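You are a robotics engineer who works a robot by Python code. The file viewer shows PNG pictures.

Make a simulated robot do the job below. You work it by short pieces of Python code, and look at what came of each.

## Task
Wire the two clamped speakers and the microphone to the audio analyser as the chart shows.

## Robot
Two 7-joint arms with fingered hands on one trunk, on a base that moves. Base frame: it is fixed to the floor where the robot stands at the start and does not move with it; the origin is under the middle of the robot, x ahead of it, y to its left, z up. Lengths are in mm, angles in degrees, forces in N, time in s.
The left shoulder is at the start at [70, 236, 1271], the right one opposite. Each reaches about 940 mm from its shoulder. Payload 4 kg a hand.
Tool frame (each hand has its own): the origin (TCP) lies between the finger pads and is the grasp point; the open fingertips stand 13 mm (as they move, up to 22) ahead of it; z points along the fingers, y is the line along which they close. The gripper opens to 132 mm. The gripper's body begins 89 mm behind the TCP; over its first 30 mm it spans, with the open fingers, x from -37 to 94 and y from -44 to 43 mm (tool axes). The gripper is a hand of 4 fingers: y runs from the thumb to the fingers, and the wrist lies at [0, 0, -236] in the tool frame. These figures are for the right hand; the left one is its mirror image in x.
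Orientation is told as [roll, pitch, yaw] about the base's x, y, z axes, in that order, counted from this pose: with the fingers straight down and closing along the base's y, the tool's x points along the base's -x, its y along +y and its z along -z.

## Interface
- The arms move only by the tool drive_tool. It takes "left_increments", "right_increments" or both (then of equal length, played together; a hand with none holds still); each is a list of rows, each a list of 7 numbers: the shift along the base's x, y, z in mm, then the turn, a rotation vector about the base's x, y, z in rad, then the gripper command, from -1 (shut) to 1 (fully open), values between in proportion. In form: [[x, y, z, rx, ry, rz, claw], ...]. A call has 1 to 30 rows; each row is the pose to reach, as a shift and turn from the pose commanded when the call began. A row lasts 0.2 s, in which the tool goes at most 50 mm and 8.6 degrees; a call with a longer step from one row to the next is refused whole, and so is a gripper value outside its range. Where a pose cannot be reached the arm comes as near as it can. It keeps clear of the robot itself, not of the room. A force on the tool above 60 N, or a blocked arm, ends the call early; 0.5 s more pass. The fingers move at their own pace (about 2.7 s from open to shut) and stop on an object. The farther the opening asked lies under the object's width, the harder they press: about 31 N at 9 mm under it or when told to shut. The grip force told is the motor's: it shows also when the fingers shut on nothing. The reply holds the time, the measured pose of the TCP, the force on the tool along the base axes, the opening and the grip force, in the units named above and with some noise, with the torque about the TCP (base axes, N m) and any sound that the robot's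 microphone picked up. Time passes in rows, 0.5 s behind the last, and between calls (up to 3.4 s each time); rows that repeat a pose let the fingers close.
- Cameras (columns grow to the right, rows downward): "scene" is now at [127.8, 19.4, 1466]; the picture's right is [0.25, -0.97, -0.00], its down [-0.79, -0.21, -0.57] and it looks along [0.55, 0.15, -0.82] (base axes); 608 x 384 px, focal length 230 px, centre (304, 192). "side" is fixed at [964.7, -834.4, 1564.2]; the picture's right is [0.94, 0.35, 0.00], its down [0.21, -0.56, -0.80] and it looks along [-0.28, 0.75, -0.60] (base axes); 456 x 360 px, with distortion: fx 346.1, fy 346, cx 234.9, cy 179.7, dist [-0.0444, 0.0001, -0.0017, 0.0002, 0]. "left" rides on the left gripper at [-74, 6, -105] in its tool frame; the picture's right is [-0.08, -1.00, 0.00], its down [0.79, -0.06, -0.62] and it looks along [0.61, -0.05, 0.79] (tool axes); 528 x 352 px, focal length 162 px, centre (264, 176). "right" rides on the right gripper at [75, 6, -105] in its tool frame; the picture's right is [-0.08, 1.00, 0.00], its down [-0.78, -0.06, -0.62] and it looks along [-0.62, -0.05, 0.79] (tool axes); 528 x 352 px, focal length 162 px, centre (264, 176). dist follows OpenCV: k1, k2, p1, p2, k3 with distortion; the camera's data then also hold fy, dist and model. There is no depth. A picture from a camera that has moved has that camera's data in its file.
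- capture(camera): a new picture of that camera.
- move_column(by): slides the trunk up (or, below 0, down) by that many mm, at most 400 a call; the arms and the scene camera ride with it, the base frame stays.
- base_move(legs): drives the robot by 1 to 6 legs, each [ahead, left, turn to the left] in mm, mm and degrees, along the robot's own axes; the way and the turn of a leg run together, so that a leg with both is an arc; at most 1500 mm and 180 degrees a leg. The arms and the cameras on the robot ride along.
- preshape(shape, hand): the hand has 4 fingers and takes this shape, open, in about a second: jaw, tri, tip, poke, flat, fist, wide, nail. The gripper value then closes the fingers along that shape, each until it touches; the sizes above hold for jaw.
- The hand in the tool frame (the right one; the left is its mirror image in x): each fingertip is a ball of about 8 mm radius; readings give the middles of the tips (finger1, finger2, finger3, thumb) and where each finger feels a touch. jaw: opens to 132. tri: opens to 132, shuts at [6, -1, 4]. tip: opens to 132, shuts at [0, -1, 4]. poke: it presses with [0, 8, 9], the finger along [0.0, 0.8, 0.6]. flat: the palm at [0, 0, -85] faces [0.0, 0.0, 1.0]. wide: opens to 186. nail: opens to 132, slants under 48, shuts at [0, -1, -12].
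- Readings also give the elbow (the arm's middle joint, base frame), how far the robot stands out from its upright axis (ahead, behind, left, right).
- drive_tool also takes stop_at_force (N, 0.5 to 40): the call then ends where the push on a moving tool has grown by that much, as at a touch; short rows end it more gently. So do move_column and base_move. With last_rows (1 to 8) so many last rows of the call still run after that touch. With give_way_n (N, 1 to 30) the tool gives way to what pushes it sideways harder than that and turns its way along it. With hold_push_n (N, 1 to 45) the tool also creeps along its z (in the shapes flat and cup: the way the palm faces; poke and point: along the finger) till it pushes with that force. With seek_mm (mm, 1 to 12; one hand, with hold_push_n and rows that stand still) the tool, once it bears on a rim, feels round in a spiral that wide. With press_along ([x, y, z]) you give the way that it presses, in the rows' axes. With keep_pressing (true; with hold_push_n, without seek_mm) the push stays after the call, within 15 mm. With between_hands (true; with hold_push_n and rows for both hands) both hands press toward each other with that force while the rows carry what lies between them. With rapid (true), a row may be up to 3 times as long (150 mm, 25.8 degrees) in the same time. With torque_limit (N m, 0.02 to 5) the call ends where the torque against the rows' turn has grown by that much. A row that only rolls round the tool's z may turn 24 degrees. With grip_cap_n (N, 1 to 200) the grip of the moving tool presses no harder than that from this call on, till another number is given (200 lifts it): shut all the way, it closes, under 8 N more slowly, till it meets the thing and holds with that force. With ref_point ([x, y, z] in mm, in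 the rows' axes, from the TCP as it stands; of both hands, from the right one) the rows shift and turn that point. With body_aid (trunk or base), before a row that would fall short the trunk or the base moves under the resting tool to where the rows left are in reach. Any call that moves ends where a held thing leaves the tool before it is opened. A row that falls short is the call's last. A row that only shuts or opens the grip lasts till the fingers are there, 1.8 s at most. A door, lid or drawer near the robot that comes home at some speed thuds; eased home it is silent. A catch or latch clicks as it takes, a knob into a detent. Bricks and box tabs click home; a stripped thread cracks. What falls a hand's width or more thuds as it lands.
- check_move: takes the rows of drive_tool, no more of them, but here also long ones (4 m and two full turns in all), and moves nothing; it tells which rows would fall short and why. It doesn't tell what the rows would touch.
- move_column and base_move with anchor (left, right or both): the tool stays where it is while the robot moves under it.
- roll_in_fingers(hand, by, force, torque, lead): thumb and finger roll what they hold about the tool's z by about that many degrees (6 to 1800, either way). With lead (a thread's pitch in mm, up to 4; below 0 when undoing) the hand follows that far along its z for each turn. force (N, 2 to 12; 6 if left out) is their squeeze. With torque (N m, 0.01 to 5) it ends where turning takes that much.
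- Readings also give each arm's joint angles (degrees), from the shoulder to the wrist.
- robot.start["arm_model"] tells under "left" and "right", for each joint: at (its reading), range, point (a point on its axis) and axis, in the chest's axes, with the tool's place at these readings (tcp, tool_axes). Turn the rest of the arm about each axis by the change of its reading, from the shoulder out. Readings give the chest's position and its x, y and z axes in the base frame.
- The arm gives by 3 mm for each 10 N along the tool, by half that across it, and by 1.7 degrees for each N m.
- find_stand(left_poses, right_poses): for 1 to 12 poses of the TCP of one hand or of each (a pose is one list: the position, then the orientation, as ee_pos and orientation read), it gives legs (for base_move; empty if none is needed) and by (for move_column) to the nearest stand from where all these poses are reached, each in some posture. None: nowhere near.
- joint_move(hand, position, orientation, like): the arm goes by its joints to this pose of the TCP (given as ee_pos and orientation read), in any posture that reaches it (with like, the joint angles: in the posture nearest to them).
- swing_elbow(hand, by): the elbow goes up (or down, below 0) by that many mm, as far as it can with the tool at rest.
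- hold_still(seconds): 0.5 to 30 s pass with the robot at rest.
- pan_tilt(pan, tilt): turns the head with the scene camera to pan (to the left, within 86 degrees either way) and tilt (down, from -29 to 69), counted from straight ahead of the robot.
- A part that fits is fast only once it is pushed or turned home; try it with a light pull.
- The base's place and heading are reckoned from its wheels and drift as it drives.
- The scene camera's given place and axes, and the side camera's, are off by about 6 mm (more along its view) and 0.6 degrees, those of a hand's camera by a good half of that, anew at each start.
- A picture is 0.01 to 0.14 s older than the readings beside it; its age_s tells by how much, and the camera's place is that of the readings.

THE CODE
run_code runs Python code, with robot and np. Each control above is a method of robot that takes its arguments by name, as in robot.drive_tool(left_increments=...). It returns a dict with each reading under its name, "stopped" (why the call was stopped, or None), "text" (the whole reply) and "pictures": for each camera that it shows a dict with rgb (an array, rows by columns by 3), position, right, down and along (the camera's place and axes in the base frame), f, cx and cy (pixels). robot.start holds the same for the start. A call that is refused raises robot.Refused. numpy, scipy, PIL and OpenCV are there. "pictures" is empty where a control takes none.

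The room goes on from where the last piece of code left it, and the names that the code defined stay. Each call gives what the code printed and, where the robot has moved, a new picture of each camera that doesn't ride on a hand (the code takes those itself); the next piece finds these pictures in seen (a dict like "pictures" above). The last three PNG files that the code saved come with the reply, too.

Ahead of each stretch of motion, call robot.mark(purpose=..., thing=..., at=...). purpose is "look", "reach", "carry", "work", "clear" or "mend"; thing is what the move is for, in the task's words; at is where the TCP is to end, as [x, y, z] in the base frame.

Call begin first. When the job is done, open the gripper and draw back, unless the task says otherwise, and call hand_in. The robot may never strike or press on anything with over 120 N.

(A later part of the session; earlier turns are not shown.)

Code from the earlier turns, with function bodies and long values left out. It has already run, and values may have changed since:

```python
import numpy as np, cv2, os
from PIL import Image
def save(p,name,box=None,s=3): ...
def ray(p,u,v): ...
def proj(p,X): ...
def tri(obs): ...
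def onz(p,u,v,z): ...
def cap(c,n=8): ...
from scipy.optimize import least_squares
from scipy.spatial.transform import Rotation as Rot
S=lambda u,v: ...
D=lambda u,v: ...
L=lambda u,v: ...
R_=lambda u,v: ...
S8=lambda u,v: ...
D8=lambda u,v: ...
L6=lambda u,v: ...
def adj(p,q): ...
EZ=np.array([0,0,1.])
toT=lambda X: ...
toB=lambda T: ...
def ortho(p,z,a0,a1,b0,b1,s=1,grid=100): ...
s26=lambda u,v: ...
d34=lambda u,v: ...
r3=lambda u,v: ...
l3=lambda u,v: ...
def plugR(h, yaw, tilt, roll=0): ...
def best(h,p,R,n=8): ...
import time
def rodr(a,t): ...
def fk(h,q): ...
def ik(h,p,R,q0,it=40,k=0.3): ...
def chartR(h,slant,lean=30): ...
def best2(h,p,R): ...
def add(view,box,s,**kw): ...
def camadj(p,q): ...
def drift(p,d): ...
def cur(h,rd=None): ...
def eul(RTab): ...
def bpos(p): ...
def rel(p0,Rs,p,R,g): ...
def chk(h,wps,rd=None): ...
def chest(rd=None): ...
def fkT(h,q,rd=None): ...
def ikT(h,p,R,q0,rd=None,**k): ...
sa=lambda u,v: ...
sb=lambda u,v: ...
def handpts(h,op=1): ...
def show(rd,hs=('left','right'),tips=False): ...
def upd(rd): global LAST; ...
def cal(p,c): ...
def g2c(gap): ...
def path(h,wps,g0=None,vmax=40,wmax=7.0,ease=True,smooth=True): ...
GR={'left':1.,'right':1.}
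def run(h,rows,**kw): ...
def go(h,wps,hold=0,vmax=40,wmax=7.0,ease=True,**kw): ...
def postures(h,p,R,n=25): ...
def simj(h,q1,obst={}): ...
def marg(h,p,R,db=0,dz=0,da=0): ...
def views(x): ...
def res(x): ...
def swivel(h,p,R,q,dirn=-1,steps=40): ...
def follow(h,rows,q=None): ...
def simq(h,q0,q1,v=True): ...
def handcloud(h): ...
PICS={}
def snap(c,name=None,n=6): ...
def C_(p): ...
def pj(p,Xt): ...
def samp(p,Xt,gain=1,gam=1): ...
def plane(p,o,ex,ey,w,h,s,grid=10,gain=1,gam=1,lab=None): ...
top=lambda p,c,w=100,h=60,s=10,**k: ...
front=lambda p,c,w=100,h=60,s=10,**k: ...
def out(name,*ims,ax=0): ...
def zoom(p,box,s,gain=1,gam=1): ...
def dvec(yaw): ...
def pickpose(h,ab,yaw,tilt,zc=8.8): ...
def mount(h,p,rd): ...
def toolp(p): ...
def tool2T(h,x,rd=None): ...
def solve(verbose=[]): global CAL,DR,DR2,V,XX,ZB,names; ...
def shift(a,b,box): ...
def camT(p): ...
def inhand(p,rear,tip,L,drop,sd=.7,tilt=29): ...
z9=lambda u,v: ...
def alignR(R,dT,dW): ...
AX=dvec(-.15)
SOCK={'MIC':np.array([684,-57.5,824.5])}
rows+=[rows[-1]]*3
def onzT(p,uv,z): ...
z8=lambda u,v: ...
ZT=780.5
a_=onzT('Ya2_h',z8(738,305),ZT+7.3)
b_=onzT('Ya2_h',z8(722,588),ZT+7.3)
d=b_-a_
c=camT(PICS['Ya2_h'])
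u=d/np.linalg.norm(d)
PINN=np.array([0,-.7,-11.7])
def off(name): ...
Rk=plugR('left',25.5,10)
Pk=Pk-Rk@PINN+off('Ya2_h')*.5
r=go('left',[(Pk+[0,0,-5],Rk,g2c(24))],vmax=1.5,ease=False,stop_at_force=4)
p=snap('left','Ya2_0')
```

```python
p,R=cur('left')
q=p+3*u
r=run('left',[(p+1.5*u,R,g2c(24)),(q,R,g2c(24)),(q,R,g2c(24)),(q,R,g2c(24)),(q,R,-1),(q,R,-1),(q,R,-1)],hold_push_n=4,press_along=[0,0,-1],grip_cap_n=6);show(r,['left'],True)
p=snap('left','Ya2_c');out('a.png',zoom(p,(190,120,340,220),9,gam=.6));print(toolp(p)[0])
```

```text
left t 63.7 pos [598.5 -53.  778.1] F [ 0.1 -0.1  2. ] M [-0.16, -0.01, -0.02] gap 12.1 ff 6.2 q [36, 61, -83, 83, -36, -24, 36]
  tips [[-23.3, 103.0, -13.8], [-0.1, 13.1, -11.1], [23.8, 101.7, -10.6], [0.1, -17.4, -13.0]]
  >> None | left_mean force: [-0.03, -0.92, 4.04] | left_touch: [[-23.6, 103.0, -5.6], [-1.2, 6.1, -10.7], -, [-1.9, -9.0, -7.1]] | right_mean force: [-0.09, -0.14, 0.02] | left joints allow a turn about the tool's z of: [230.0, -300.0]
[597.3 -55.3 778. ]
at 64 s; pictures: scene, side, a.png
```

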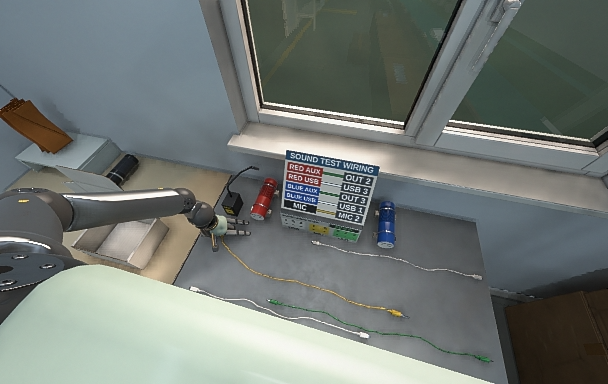

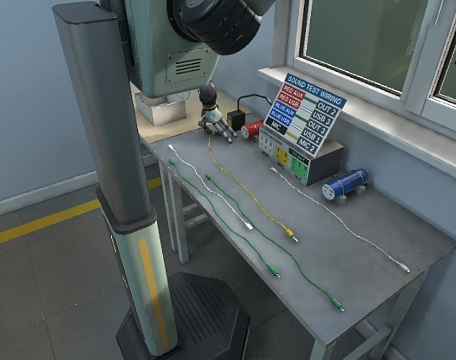

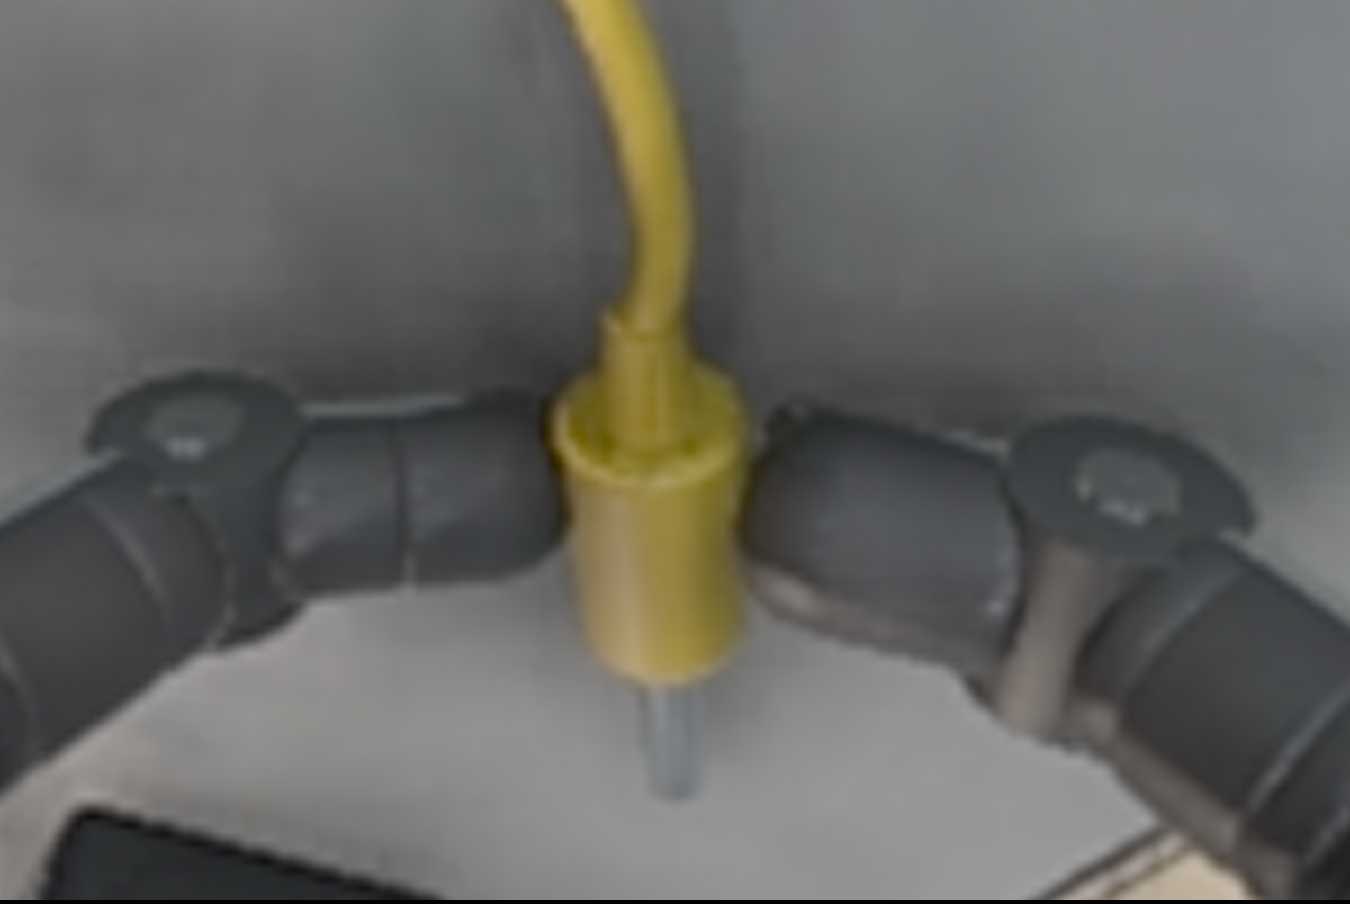

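```python
def inhand(p,rear,tip,L,drop,B,sd=.7):
    if isinstance(p,str): p=PICS[p]
    h=p['kind'];c=camT(p)
    tp=np.array(p['rd'][h+'_fingertips']);mid=(tp[1]+tp[3])/2
    def model(x):
        d=B@np.array([np.cos(x[3])*np.cos(x[4]),np.cos(x[3])*np.sin(x[4]),np.sin(x[3])])
        o=mid+B@np.array([0,x[1],-x[2]]);return o-x[0]*d,o+(L-x[0])*d,d
    def f(x):
        a,b,d=model(x);return np.r_[(proj(c,a)-rear)/.3,(proj(c,b)-tip)/.3,(x[2]-drop)/sd]
    s=least_squares(f,[8,0,drop,0,0]);a,b,d=model(s.x)
    print('from rear %.1f side %.1f drop %.1f pitch %.1f yaw %.1f'%(*s.x[:3],*np.degrees(s.x[3:])),'res',s.fun.round(1))
    return b,d
z9=lambda u,v:np.array([190+u/9,120+v/9])
Bn=plugR('left',0,10).T
tipT,dT=inhand('Ya2_c',z9(652,424),z9(675,780),53.6,2.3,Bn)
robot.mark(purpose='carry',thing='yellow cable plug to the microphone socket',at=bpos((665,-58,808)))
p,R=cur('left')
Ri=alignR(plugR('left',-7,10),dT,AX);Pi=SOCK['MIC']-AX*20-Ri@tipT;print(Pi)
rows=path('left',[(p+[0,0,16],R,-1),(Pi-[8,0,0],Ri,-1),(Pi,Ri,-1)],vmax=9,wmax=5)
print(len(rows),chk('left',[(p,R) for p,R,g in rows]+[(Pi+AX*48,Ri)]).split('\n')[0])
r=run('left',rows);show(r,['left'],True)
p=snap('left','MIC_20');out('a.png',zoom(p,(220,150,310,240),14,gam=.6));print(toolp(p)[0])
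```

```text
from rear 7.4 side -0.9 drop 2.3 pitch -0.9 yaw 7.0 res [ 0.  0.  0. -0.  0.]
[619.9 -58.8 806. ]
11 every row is in reach
left t 66.4 pos [619.8 -58.2 803.5] F [ 0.4  0.5 -0.1] M [-0.02, 0.02, -0.02] gap 9.8 ff 3.4 q [41, 64, -86, 85, -34, -18, 5]
  tips [[-23.1, 94.6, -4.9], [0.5, 11.8, -10.0], [23.8, 90.1, -2.7], [0.1, -16.2, -13.0]]
  >> None | left_touch: [-, [-0.7, 6.3, -9.2], -, [1.4, -9.9, -10.4]] | left joints allow a turn about the tool's z of: [200.0, -180.0]
[617.9 -58.5 803.4]
at 67 s; pictures: scene, side, a.png
```

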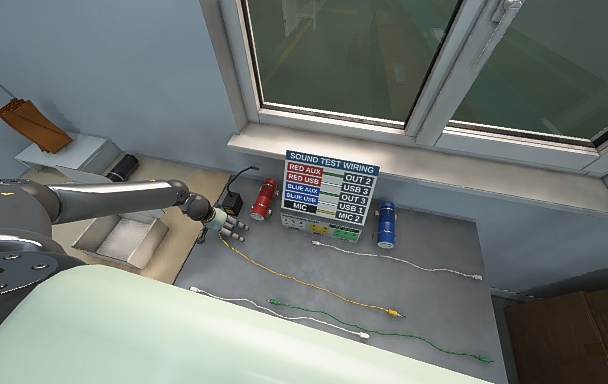

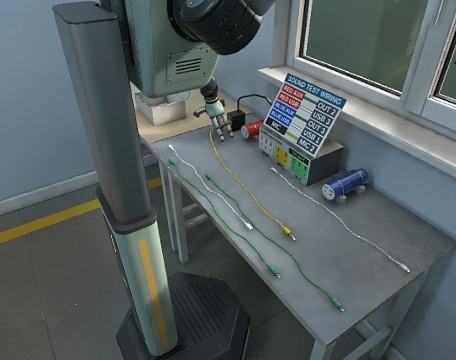

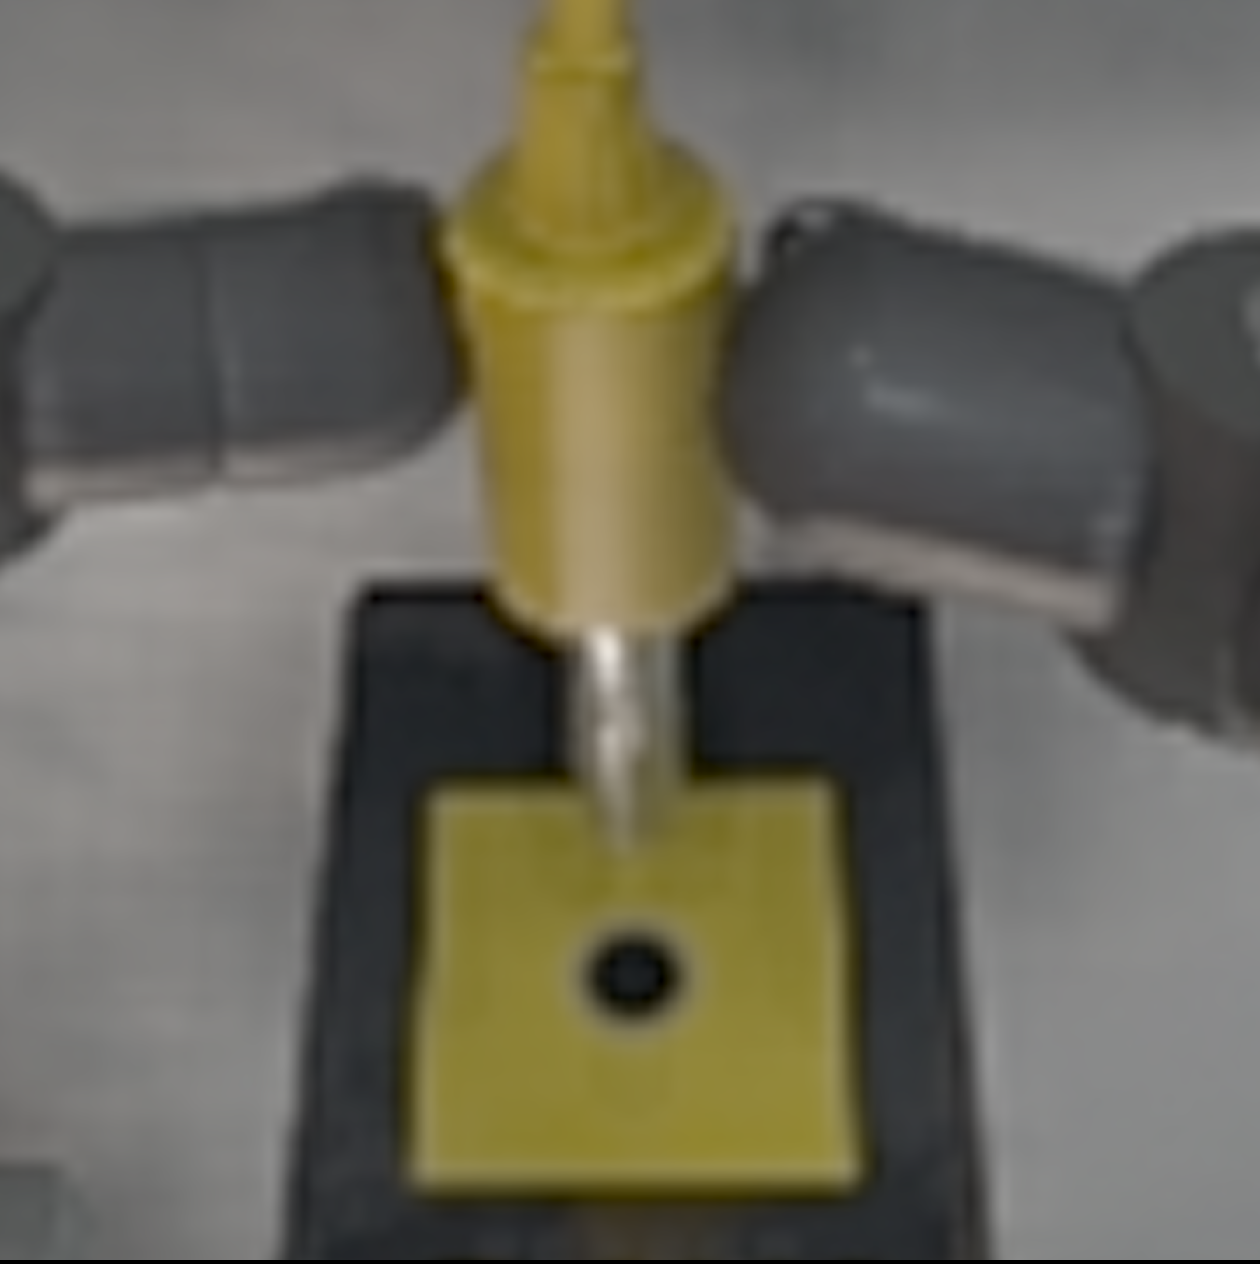

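```python
z14=lambda u,v:np.array([220+u/14,150+v/14])
def onaT(p,uv,a):
    o,d=ray(C_(p),*uv);o=toT(o);d=toT(d);return o+d*(a-o[0])/d[0]
tipT,dT=inhand('MIC_20',z14(590,224),z14(628,812),53.6,2.8,Bn)
pt,Rt=toolp('MIC_20');tipW=pt+Rt@tipT;dW=Rt@dT
hole=onaT('MIC_20',z14(632,976),684);print(tipW,np.degrees(dW),hole)
for uv in[(425,787),(835,778),(408,1190),(866,1187)]: print(onaT('MIC_20',z14(*uv),684),end=' ')
print()
z9b=lambda u,v:np.array([190+u/9,120+v/9])
X,e=tri([(C_('MIC_20'),*z14(632,976)),(C_('MIC_30'),*z9b(638,565)),(C_('Ya2_h'),*z8(377,830))]);print(toT(X),e)
out('a.png',zoom(PICS['MIC_20'],(250,185,280,230),26,gam=.6))
```

```text
from rear 7.6 side -1.2 drop 2.8 pitch 1.9 yaw 7.1 res [0. 0. 0. 0. 0.]
[662.2 -57.3 814.5] [57.2 -0.1  3.1] [684.  -57.8 815.8]
[684.  -74.2 799.6] [684.  -41.9 799.3] [684.  -73.4 831.6] [684.  -41.5 831.6] 
[680.9 -57.6 817.3] [0.1, 0.8, 0.8]
at 67 s; pictures: a.png
```

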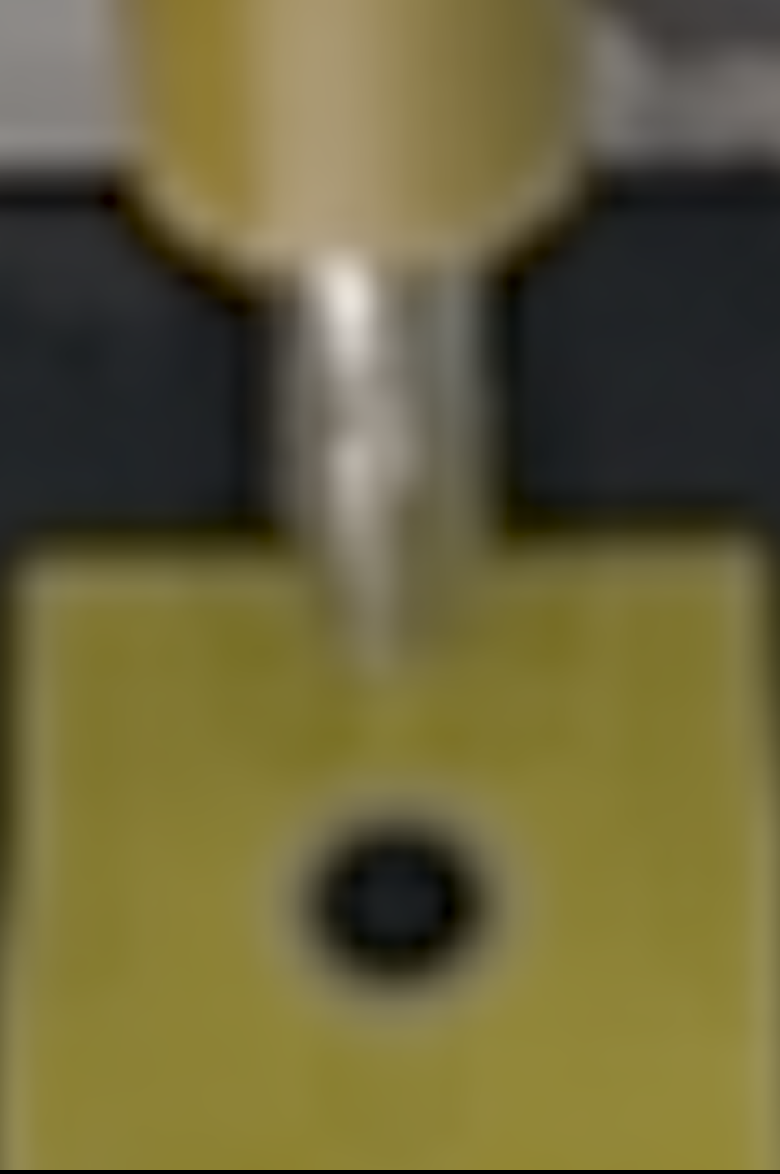

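```python
def goal(pic,tipT,dT,hole,stand,roll=0):
    """pose (in reading terms) that puts the tip `stand` mm before the hole, along the socket's axis"""
    h=PICS[pic]['kind'];pt,Rt=toolp(pic)
    Rg=rodr(AX,np.radians(roll))@alignR(Rt,dT,AX);Pg=hole-AX*stand-Rg@tipT
    p,R=cur(h);print('shift',(Pg-pt).round(2).tolist(),'turn',np.degrees(Rot.from_matrix(Rg@Rt.T).as_rotvec()))
    return p+Pg-pt,Rg@Rt.T@R
tipT,dT=inhand('MIC_20',z14(590,224),[264.9,209.1],53.6,2.8,Bn)
hole=onaT('MIC_20',z14(632,976),683.2)
Pg,Rg=goal('MIC_20',tipT,dT,hole,3.5)
r=go('left',[(Pg,Rg,-1)],vmax=8,wmax=3);show(r,['left'],True)
p=snap('left','MIC_3');out('a.png',zoom(p,(235,150,295,240),14,gam=.6));print(toolp(p)[0])
```

```text
from rear 7.4 side -1.2 drop 2.8 pitch 3.3 yaw 7.2 res [ 0.  0.  0. -0.  0.]
shift [16.63, -0.41, 4.09] turn [ 0.   4.5 -0.1]
left t 71.7 pos [635.6 -58.7 806.6] F [ 0.1  0.1 -0.9] M [0.0, 0.0, -0.01] gap 11.4 ff 3.1 q [44, 60, -85, 80, -43, -16, 6]
  tips [[-23.1, 94.6, -4.9], [1.0, 11.8, -11.9], [23.8, 90.1, -2.7], [-0.3, -16.9, -13.4]]
  >> None | left_touch: [-, [-0.9, 5.6, -11.3], -, [1.3, -9.4, -10.9]] | left joints allow a turn about the tool's z of: [200.0, -360.0]
[633.1 -57.6 808.8]
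at 72 s; pictures: scene, side, a.png
```

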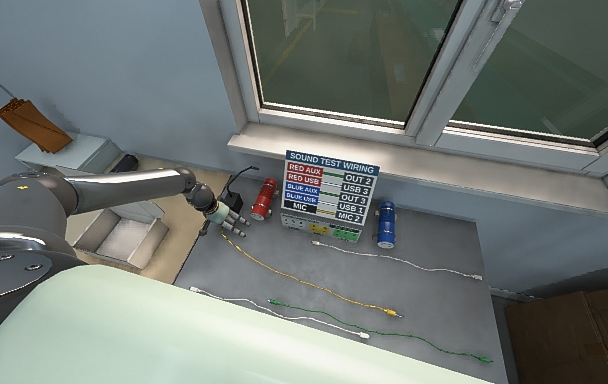

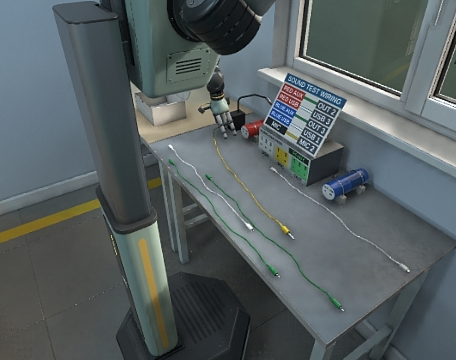

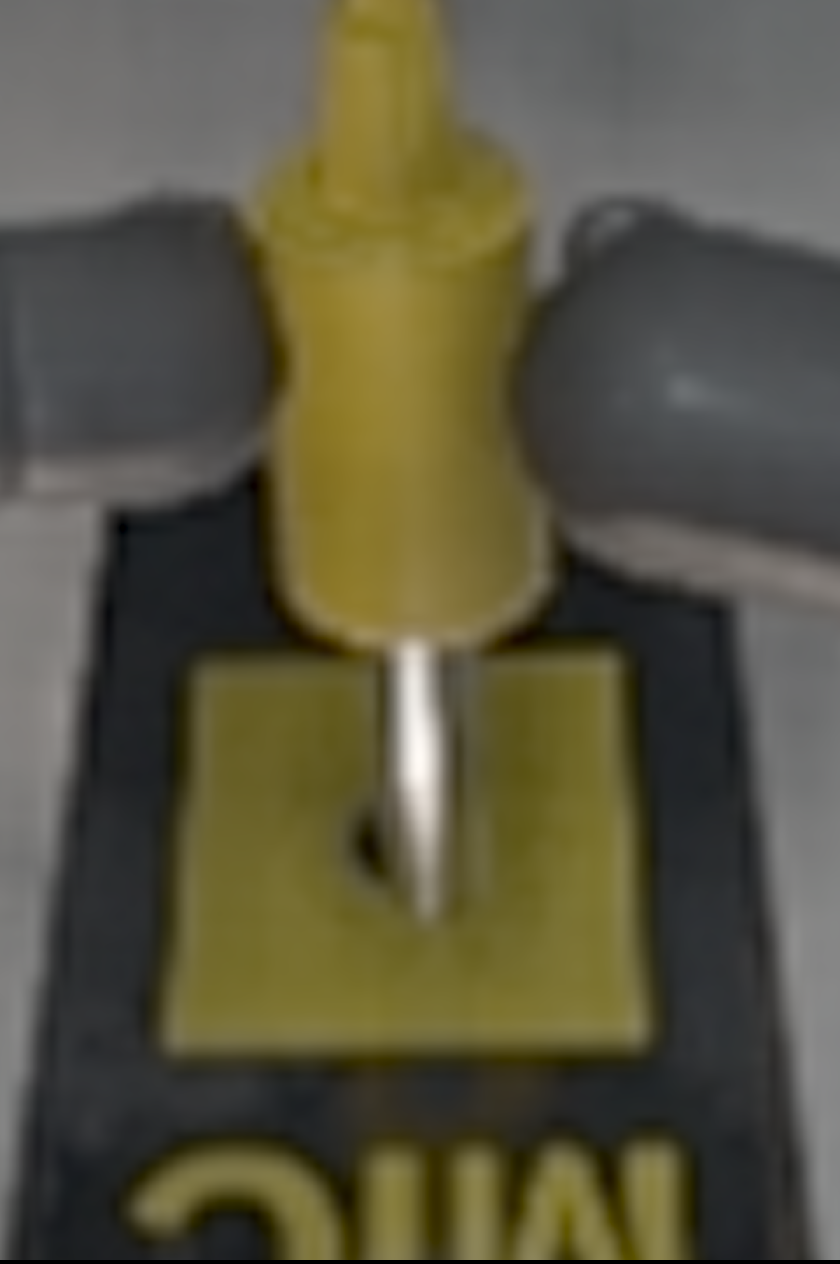

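```python
from scipy.ndimage import map_coordinates,gaussian_filter
from scipy.optimize import minimize
PLUG={'Y':dict(r=7.25,Lb=27.,rp=3.17,L=53.6,rt=2.2,Lt=3.5),'G':dict(r=5.75,Lb=26.,rp=1.75,L=40.,rt=1.2,Lt=2.)}
def contour(kind,o,F,cam):
    """o: rear centre, F: columns fwd,left,up. returns points, tangents, weights"""
    m=PLUG[kind];f,l,u=F.T;P_=[];T_=[];W=[]
    v=cam-o;vr=v-(v@f)*f;D=np.linalg.norm(vr);e1=vr/D;e2=np.cross(f,e1)
    def arc(s,r,a0,a1,n,w):
        for a in np.radians(np.linspace(a0,a1,n)):
            P_.append(o+s*f+r*(np.cos(a)*e1+np.sin(a)*e2));T_.append(-np.sin(a)*e1+np.cos(a)*e2);W.append(w)
    def side(s0,s1,r,n,w):
        a=np.arccos(r/D)
        for sg in(1,-1):
            for s in np.linspace(s0,s1,n): P_.append(o+s*f+r*(np.cos(a)*e1+sg*np.sin(a)*e2));T_.append(f);W.append(w)
    def line(a,b,n,w):
        a=o+F@np.array(a,float);b=o+F@np.array(b,float)
        for t in np.linspace(.08,.92,n): P_.append(a+(b-a)*t);T_.append((b-a)/np.linalg.norm(b-a));W.append(w)
    if kind in 'YG':
        side(1,m['Lb']-1,m['r'],12,1);arc(m['Lb'],m['r'],-80,80,17,1.5)
        arc(0,m['r'],-80,80,11,.5);arc(0,m['r'],95,140,5,1);arc(0,m['r'],-140,-95,5,1)
        side(m['Lb']+8,m['L']-m['Lt'],m['rp'],6,.6)
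    else:
        w,t,Lb,ws,ts,L=m['w'],m['t'],m['Lb'],m['ws'],m['ts'],m['L']
        for sg in(1,-1):
            line([0,sg*w,t],[Lb,sg*w,t],12,1);line([0,sg*w,t],[0,sg*w,-t],4,1);line([L-3.5,sg*ws,ts],[L,sg*ws,ts],3,.6);line([0,sg*w,-t],[0,sg*3.5,-t],3,.7)
        line([Lb,-w,t],[Lb,w,t],12,1.5);line([0,-w,t],[0,w,t],10,.7);line([L,-ws,ts],[L,ws,ts],6,.6)
    return np.array(P_),np.array(T_),np.array(W)
def grads(p):
    if 'gx' not in p:
        I=255*(p['rgbf']/255)**.7
        p['gx']=[gaussian_filter(I[...,k],.6,order=(0,1)) for k in range(3)];p['gy']=[gaussian_filter(I[...,k],.6,order=(1,0)) for k in range(3)]
    return p['gx'],p['gy']
def edge(p,uv,n):
    gx,gy=grads(p);co=[uv[:,1]-.5,uv[:,0]-.5]
    return np.sqrt(sum((map_coordinates(gx[k],co,order=1)*n[:,0]+map_coordinates(gy[k],co,order=1)*n[:,1])**2 for k in range(3)))
def hpose(x,B,mid):
    F=B@Rot.from_euler('ZYX',[x[4],-x[3],x[5]],degrees=True).as_matrix()
    return mid+B@np.array([0,x[1],-x[2]])-x[0]*F[:,0],F
MID={'left':np.array([0,-1.5,-12.]),'right':np.array([0,-1.5,-12.])}
def track(p,kind,x0,B,prange=(-4,12),draw=None,sd=(2,1.2,.5,30,3,3)):
    if isinstance(p,str): p=PICS[p]
    h=p['kind'];c=camT(p);tp=np.array(p['rd'][h+'_fingertips']);mid=MID[h]
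    balls=[(proj(c,tp[i]),162.3*r_/np.linalg.norm(tp[i]-c['position'])) for i,r_ in((1,7.5),(3,9))]
    x0=np.array(x0,float);sd=np.array(sd,float)
    def pts(x):
        o,F=hpose(x,B,mid);P_,T_,W=contour(kind,o,F,c['position'])
        uv=proj(c,P_);t=proj(c,P_+T_*.2)-uv;t/=np.linalg.norm(t,axis=1)[:,None]+1e-9
        return uv,np.stack([-t[:,1],t[:,0]],1),W
    uv0=pts(x0)[0];vis=np.ones(len(uv0),bool)
    for b,r_ in balls: vis&=np.linalg.norm(uv0-b,axis=1)>r_+1
    def cost(x):
        uv,n,W=pts(x);return -(np.sqrt(edge(p,uv[vis],n[vis]))*W[vis]).sum()/W[vis].sum()+.02*(((x-x0)/sd)**2).sum()
    cand=[x0+[da,0,0,dp,dy,0] for dp in np.arange(prange[0],prange[1]+.1,1.5) for da in(-1,.5,2) for dy in(-2,0,2)]
    cand.sort(key=cost);best=None
    for xc in cand[:2]:
        s=minimize(cost,xc,method='Nelder-Mead',options=dict(initial_simplex=np.vstack([xc,xc+np.diag([.6,.5,.3,1,1,1])]),maxfev=260,xatol=.03,fatol=1e-3))
        if best is None or s.fun<best.fun: best=s
    x=best.x;o,F=hpose(x,B,mid);tip=o+PLUG[kind]['L']*F[:,0]
    if draw:
        uv=pts(x)[0];box=(232,148,298,232);S_=13;im=np.ascontiguousarray(zoom(p,box,S_,gam=.6))
        for q,v_ in zip(uv,vis): cv2.circle(im,tuple(((q-box[:2])*S_).astype(int).tolist()),2,(255,0,0) if v_ else(0,0,255),-1)
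        cv2.drawMarker(im,tuple(((proj(c,tip)-box[:2])*S_).astype(int).tolist()),(0,255,255),0,14,1);p['ov']=im
    return x,tip,F,-best.fun
t0=time.time();ims=[]
x=[7.4,0,2.3,-1,7,0]
for n in['Ya2_c','MIC_20','MIC_3']:
    x,tip,F,sc=track(n,'Y',x,Bn,draw=1);print(n,x.round(2).tolist(),round(sc,2),proj(camT(PICS[n]),tip),time.time()-t0);ims.append(PICS[n]['ov'])
out('a.png',*ims,ax=1)
```

```text
Ya2_c [8.06, -0.54, 2.34, -4.76, 7.26, 0.28] 4.25 [264.9 203.4] 0.9355781078338623
MIC_20 [8.22, -0.51, 2.64, -0.27, 7.89, 0.36] 5.91 [265.5 206.4] 1.7914259433746338
MIC_3 [8.86, -0.12, 2.6, 3.35, 10.0, 0.42] 5.62 [267.6 208.6] 2.836322784423828
at 72 s; pictures: none, as the robot has not moved
```

```python
Image.open('a.png').resize((1720,728)).save('a2.png')
```

```text
at 72 s; pictures: a2.png
```

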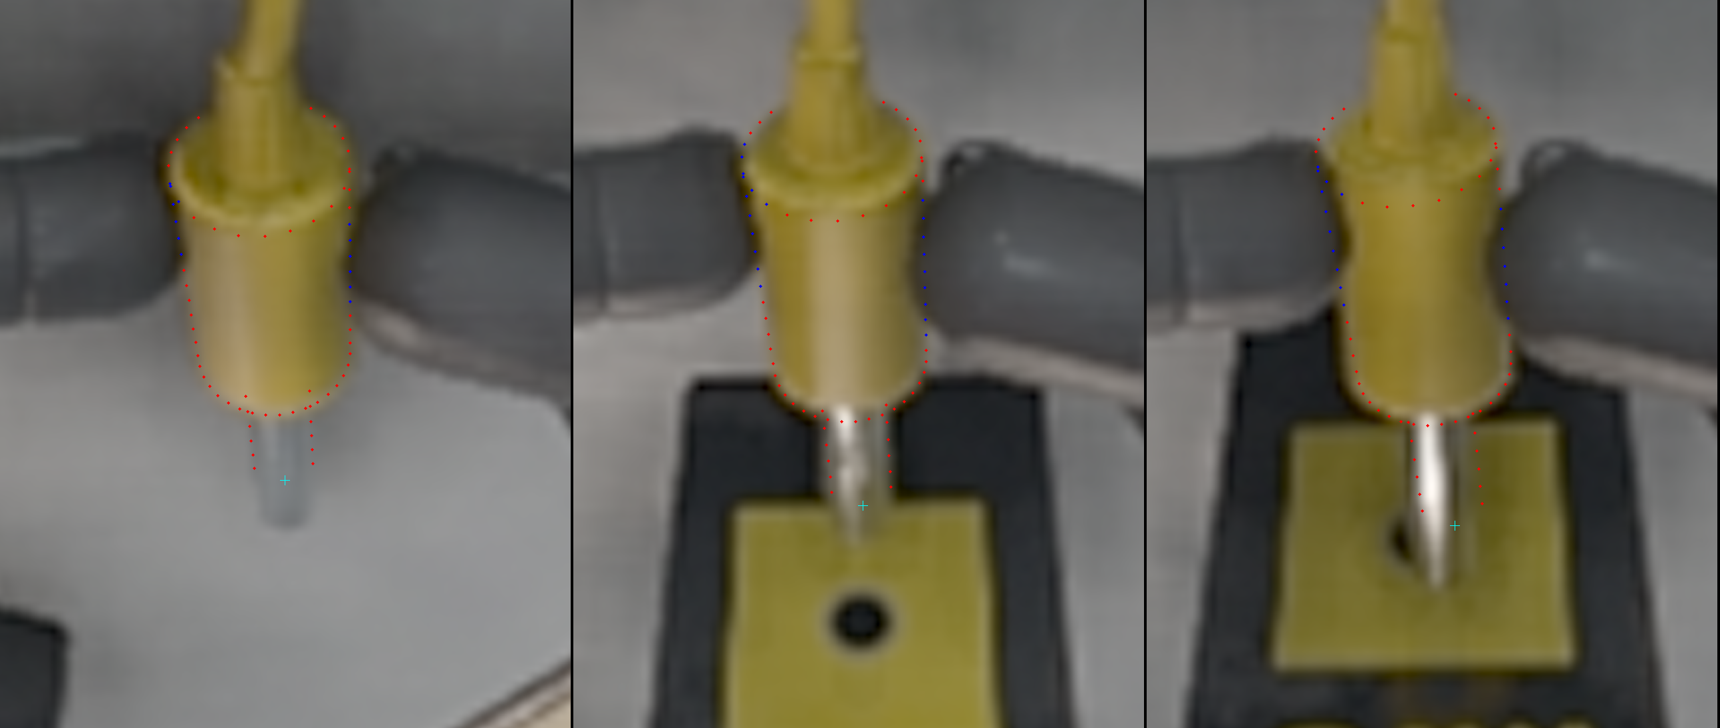

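```python
PLUG['Y'].update(Lb=25.3,r=7.1,L=53.4,rt=2.3,rp=3.0)
_c0=contour
def contour(kind,o,F,cam):
    P_,T_,W=_c0(kind,o,F,cam)
    if kind in 'YG':
        m=PLUG[kind];f=F[:,0];v=cam-o;vr=v-(v@f)*f;e1=vr/np.linalg.norm(vr);e2=np.cross(f,e1);a=np.radians(np.linspace(-60,60,5))[:,None]
        P_=np.vstack([P_,o+m['L']*f+m['rt']*(np.cos(a)*e1+np.sin(a)*e2)]);T_=np.vstack([T_,-np.sin(a)*e1+np.cos(a)*e2]);W=np.r_[W,[1.2]*5]
    return P_,T_,W
ims=[];x=[7.4,0,2.3,-1,7,0]
for n in['Ya2_c','MIC_20','MIC_3']:
    x,tip,F,sc=track(n,'Y',x,Bn,draw=1);print(n,x.round(2).tolist(),round(sc,2),proj(camT(PICS[n]),tip));ims.append(PICS[n]['ov'])
out('a.png',*[cv2.resize(i,None,fx=.67,fy=.67) for i in ims],ax=1)
XM=x.copy()
def patch(p,c,w,h,s=4):
    xs=(np.arange(int(w*s))+.5)/s-w/2;ys=h/2-(np.arange(int(h*s))+.5)/s;Y,X=np.meshgrid(ys,xs,indexing='ij')
    Xt=np.array(c,float)+np.stack([0*X,-X,Y],-1);uv=(pj(C_(p),Xt)-.5).astype(np.float32)
    return cv2.remap((255*(p['rgbf']/255)**.7).astype(np.float32),uv[...,0],uv[...,1],cv2.INTER_CUBIC),X,Y
def findhole(p,ref,refhole,guess,w,h,mask,rng_=4,s=4):
    """match the panel round the hole; mask(X,Y) true where usable. returns the hole in p's frame and the score"""
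    p=PICS[p] if isinstance(p,str) else p
    T_,X,Y=patch(PICS[ref],refhole,w,h,s);I,_,_=patch(p,guess,w+2*rng_,h+2*rng_,s)
    f=lambda A:A-cv2.GaussianBlur(A,(0,0),2.0*s)
    M=np.repeat(mask(X,Y)[...,None],3,2).astype(np.float32)
    Cc=cv2.matchTemplate(f(I),f(T_),cv2.TM_CCORR_NORMED,mask=M);j,i=np.unravel_index(Cc.argmax(),Cc.shape)
    sub=lambda a,b,c:0.5*(a-c)/(a-2*b+c)
    di=sub(*Cc[j,i-1:i+2]) if 0<i<Cc.shape[1]-1 else 0;dj=sub(*Cc[j-1:j+2,i]) if 0<j<Cc.shape[0]-1 else 0
    return np.array(guess,float)+[0,-((i+di)/s-rng_),-((j+dj)/s-rng_)],float(Cc.max())
mM=lambda X,Y:(np.abs(X)>8)&(Y>-12)|(Y>12)
H20=onaT('MIC_20',z14(632,976),683.2)
print(findhole('MIC_3','MIC_20',H20,H20,40,44,mM))
pt,Rt=toolp('MIC_3');print(pt+Rt@tip,np.degrees(Rt@F[:,0]))
```

```text
Ya2_c [7.67, -0.49, 2.2, -0.59, 7.52, 0.48] 4.18 [265.2 206.7]
MIC_20 [8.06, -0.39, 2.18, 2.65, 7.85, 0.79] 5.62 [265.6 208.9]
MIC_3 [8.81, -0.01, 2.06, 7.36, 10.34, 0.67] 5.35 [268.  211.9]
(array([683.2, -57.5, 815.5]), 0.9096419215202332)
[676.1 -53.6 822. ] [57.1  3.1  4.3]
at 72 s; pictures: a.png
```

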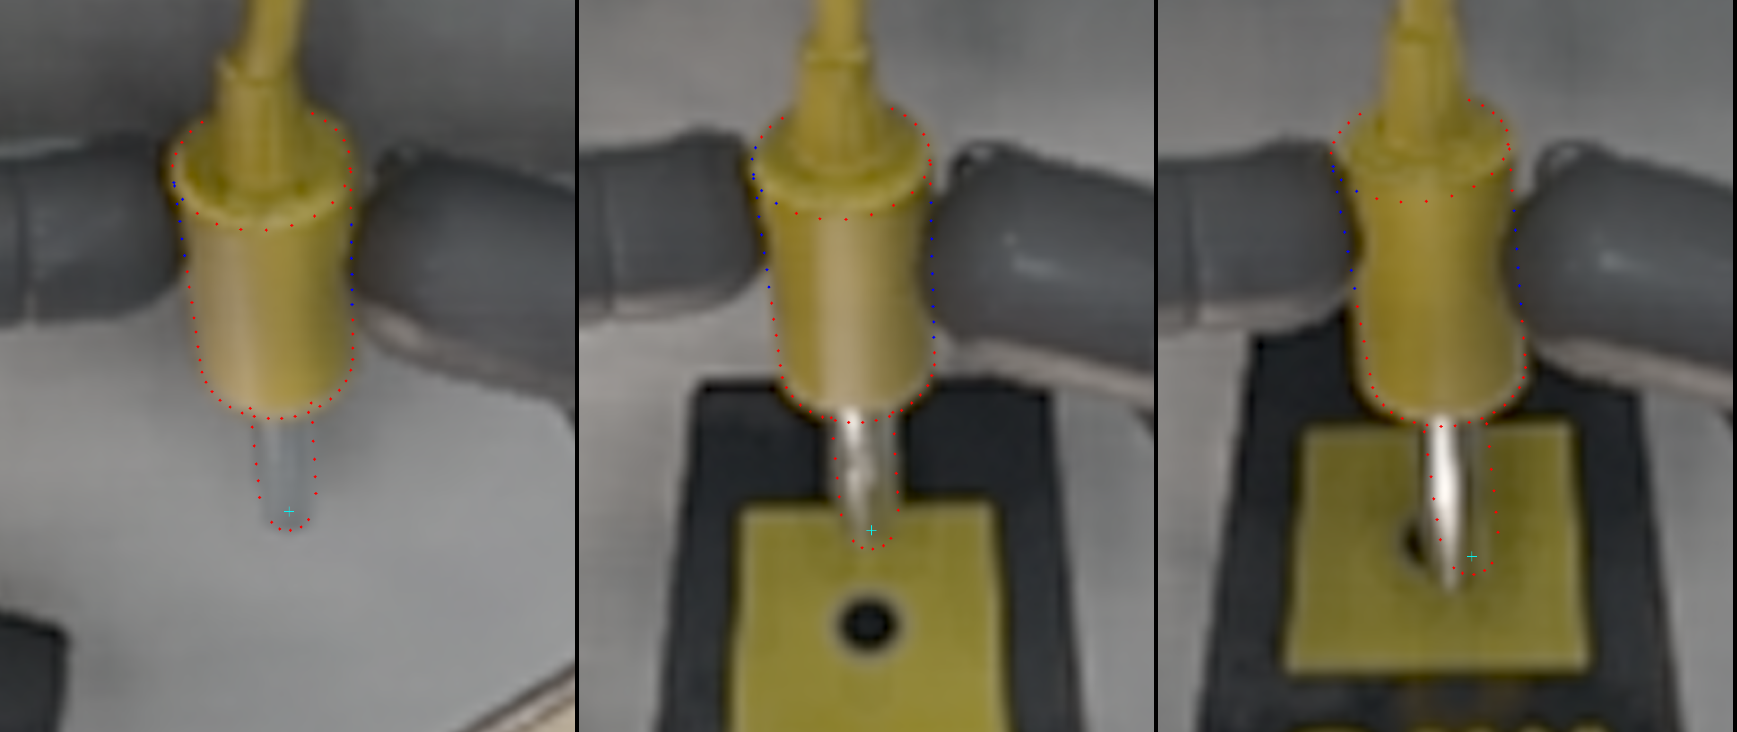

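```python
def contour(kind,o,F,cam):
    m=PLUG[kind];f,l,u=F.T;P_=[];T_=[];W=[]
    v=cam-o;vr=v-(v@f)*f;D=np.linalg.norm(vr);e1=vr/D;e2=np.cross(f,e1)
    def arc(s,r,a0,a1,n,w):
        a=np.radians(np.linspace(a0,a1,n))[:,None]
        P_.append(o+s*f+r*(np.cos(a)*e1+np.sin(a)*e2));T_.append(-np.sin(a)*e1+np.cos(a)*e2);W.append([w]*n)
    def side(s0,s1,r0,r1,n,w):
        a=np.arccos(r0/D);s=np.linspace(s0,s1,n)[:,None];r=np.linspace(r0,r1,n)[:,None]
        for sg in(1,-1): P_.append(o+s*f+r*(np.cos(a)*e1+sg*np.sin(a)*e2));T_.append(np.tile(f,(n,1)));W.append([w]*n)
    def line(a,b,n,w):
        a=o+F@np.array(a,float);b=o+F@np.array(b,float);t=np.linspace(.08,.92,n)[:,None]
        P_.append(a+(b-a)*t);T_.append(np.tile((b-a)/np.linalg.norm(b-a),(n,1)));W.append([w]*n)
    if kind in 'YG':
        side(1,m['Lb']-1,m['r'],m['r'],12,1);arc(m['Lb'],m['r'],-85,-28,8,1.5);arc(m['Lb'],m['r'],28,85,8,1.5);arc(m['Lb'],m['r'],-20,20,4,.7)
        arc(0,m['r'],-70,70,9,.3);arc(0,m['r'],90,135,5,1);arc(0,m['r'],-135,-90,5,1)
        arc(m['L'],m['rt'],-50,50,4,.25)
    else:
        w,t,Lb,ws,ts,L=m['w'],m['t'],m['Lb'],m['ws'],m['ts'],m['L']
        for sg in(1,-1):
            line([0,sg*w,t],[Lb,sg*w,t],12,1);line([0,sg*w,t],[0,sg*w,-t],4,1);line([0,sg*w,-t],[0,sg*3.5,-t],3,.7)
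        line([Lb,-w,t],[Lb,w,t],12,1.5);line([0,-w,t],[0,w,t],10,.5);line([L,-ws,ts],[L,ws,ts],6,.3)
    return np.vstack(P_),np.vstack(T_),np.concatenate(W)
PLUG['Y'].update(r=7.15)
ims=[];x=[7.4,0,2.3,-1,7,0];t0=time.time()
for n in['Ya2_c','MIC_20','MIC_3']:
    x,tip,F,sc=track(n,'Y',x,Bn,draw=1);print(n,x.round(2).tolist(),round(sc,2),proj(camT(PICS[n]),tip),time.time()-t0);ims.append(PICS[n]['ov'])
out('a.png',*[cv2.resize(i,None,fx=.67,fy=.67) for i in ims],ax=1)
XM=x.copy();pt,Rt=toolp('MIC_3');print(pt+Rt@tip,np.degrees(Rt@F[:,0]))
```

```text
Ya2_c [7.75, -0.57, 2.23, -1.11, 8.24, 0.17] 4.44 [265.7 206.3] 0.5657572746276855
MIC_20 [8.21, -0.39, 2.32, 3.56, 7.24, -0.55] 5.92 [265.  209.4] 1.123229742050171
MIC_3 [8.97, 0.16, 2.36, 9.95, 8.57, -0.66] 5.91 [266.7 213.3] 1.7400941848754883
[675.9 -54.8 823.6] [56.9  1.3  6.8]
at 72 s; pictures: a.png
```

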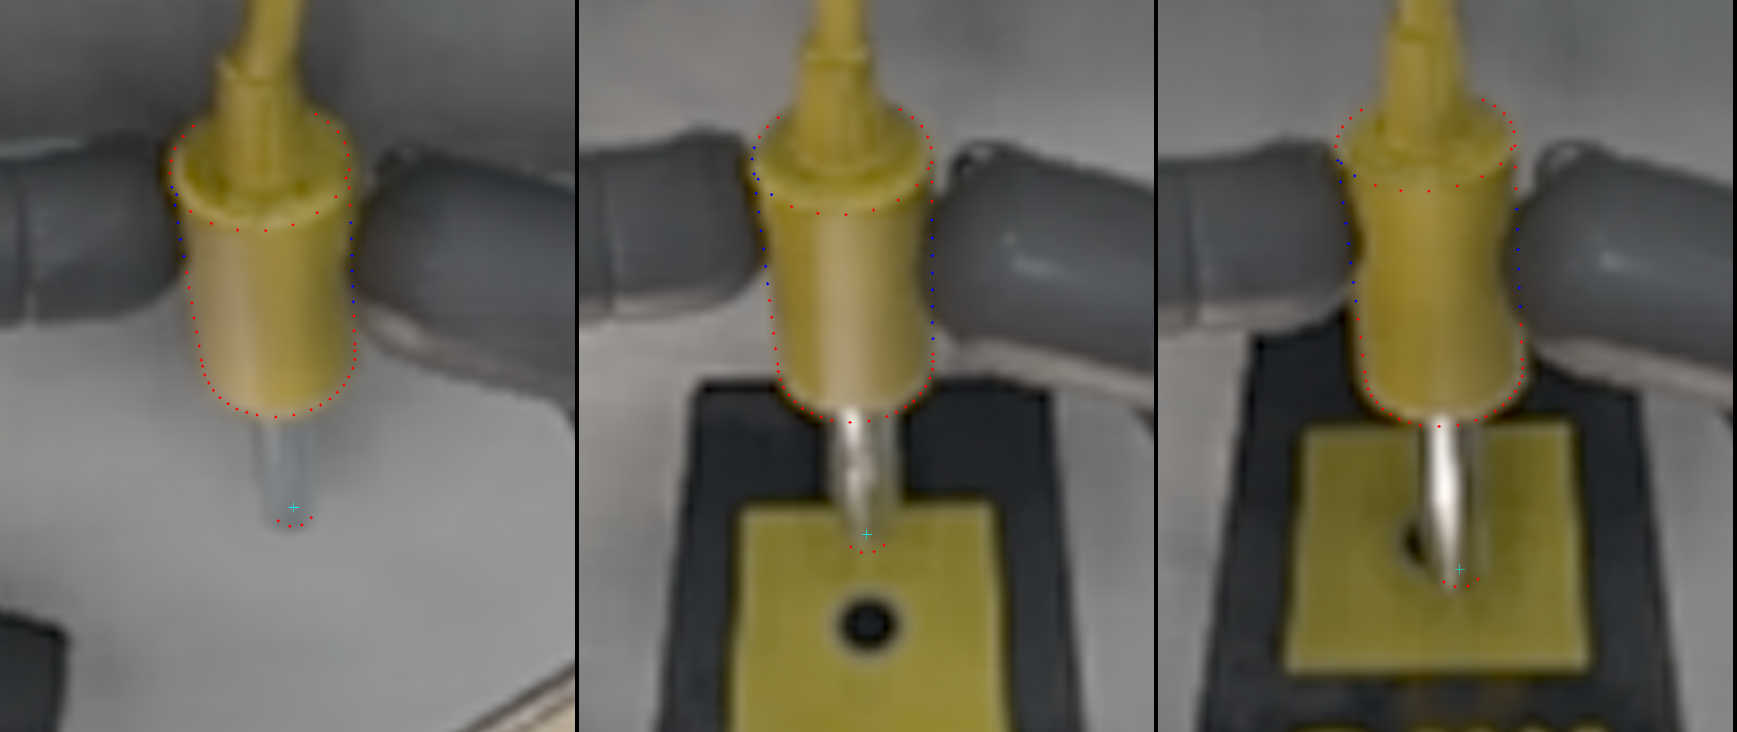

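```python
def look(h,kind,x,B,ref,refhole,guess,w,hh,mask,name,n=2,pr=(-4,12)):
    p=snap(h,name,n);x,tipT,F,sc=track(p,kind,x,B,prange=pr,draw=1)
    hole,cs=findhole(p,ref,refhole,guess,w,hh,mask)
    pt,Rt=toolp(p);tip=pt+Rt@tipT;d=Rt@F[:,0]
    print(name,'x',x.round(1).tolist(),'sc %.1f %.2f'%(sc,cs),'tip-hole',(tip-hole).round(1).tolist(),'pitch %.1f yaw %.1f'%(np.degrees(d[2]),np.degrees(d[1]-AX[1])),'hole',hole.round(1).tolist())
    return x,tipT,F,hole
def aim(pic,tipT,F,hole,stand,pitch=0.,rot=True,dz=0.):
    h=PICS[pic]['kind'];pt,Rt=toolp(pic)
    dW=AX*np.cos(np.radians(pitch))+EZ*np.sin(np.radians(pitch))
    Rg=alignR(Rt,F[:,0],dW) if rot else Rt
    Pg=hole-AX*stand+[0,0,dz]-Rg@tipT;p,R=cur(h)
    return p+Pg-pt,Rg@Rt.T@R
XM,tipT,F,hole=look('left','Y',XM,Bn,'MIC_20',H20,H20,40,44,mM,'MIC_a')
pt,Rt=toolp('MIC_a');pit=np.degrees((Rt@F[:,0])[2])
Pg,Rg=aim('MIC_a',tipT,F,hole,4,pitch=max(2,pit-5),dz=-1)
r=go('left',[(Pg,Rg,-1)],vmax=8,wmax=4,grip_cap_n=10);show(r,['left'],True)
XM,tipT,F,hole=look('left','Y',XM,Bn,'MIC_20',H20,hole,40,44,mM,'MIC_b')
out('a.png',PICS['MIC_a']['ov'],PICS['MIC_b']['ov'],ax=1)
```

```text
MIC_a x [9.2, 0.1, 2.4, 11.7, 8.9, -0.8] sc 6.0 0.91 tip-hole [-7.8, 2.8, 9.3] pitch 8.6 yaw 1.8 hole [683.2, -57.5, 815.6]
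left t 74.0 pos [638.5 -60.3 801.6] F [-1.1  1.1  0.6] M [-0.0, -0.01, 0.04] gap 9.8 ff 4.1 q [47, 56, -86, 73, -50, -12, 4]
  tips [[-22.7, 91.8, -4.0], [-0.1, 12.3, -10.7], [22.4, 85.9, -0.3], [-0.3, -16.2, -13.5]]
  >> None | left_touch: [-, [-1.7, 6.0, -8.5], -, [2.1, -8.8, -10.1]] | left joints allow a turn about the tool's z of: [200.0, -360.0]
MIC_b x [9.1, 0.1, 2.5, 15.5, 8.7, -1.0] sc 5.9 0.91 tip-hole [-2.9, -0.2, 2.7] pitch 7.4 yaw -0.1 hole [683.2, -58.5, 814.9]
at 74 s; pictures: scene, side, a.png
```

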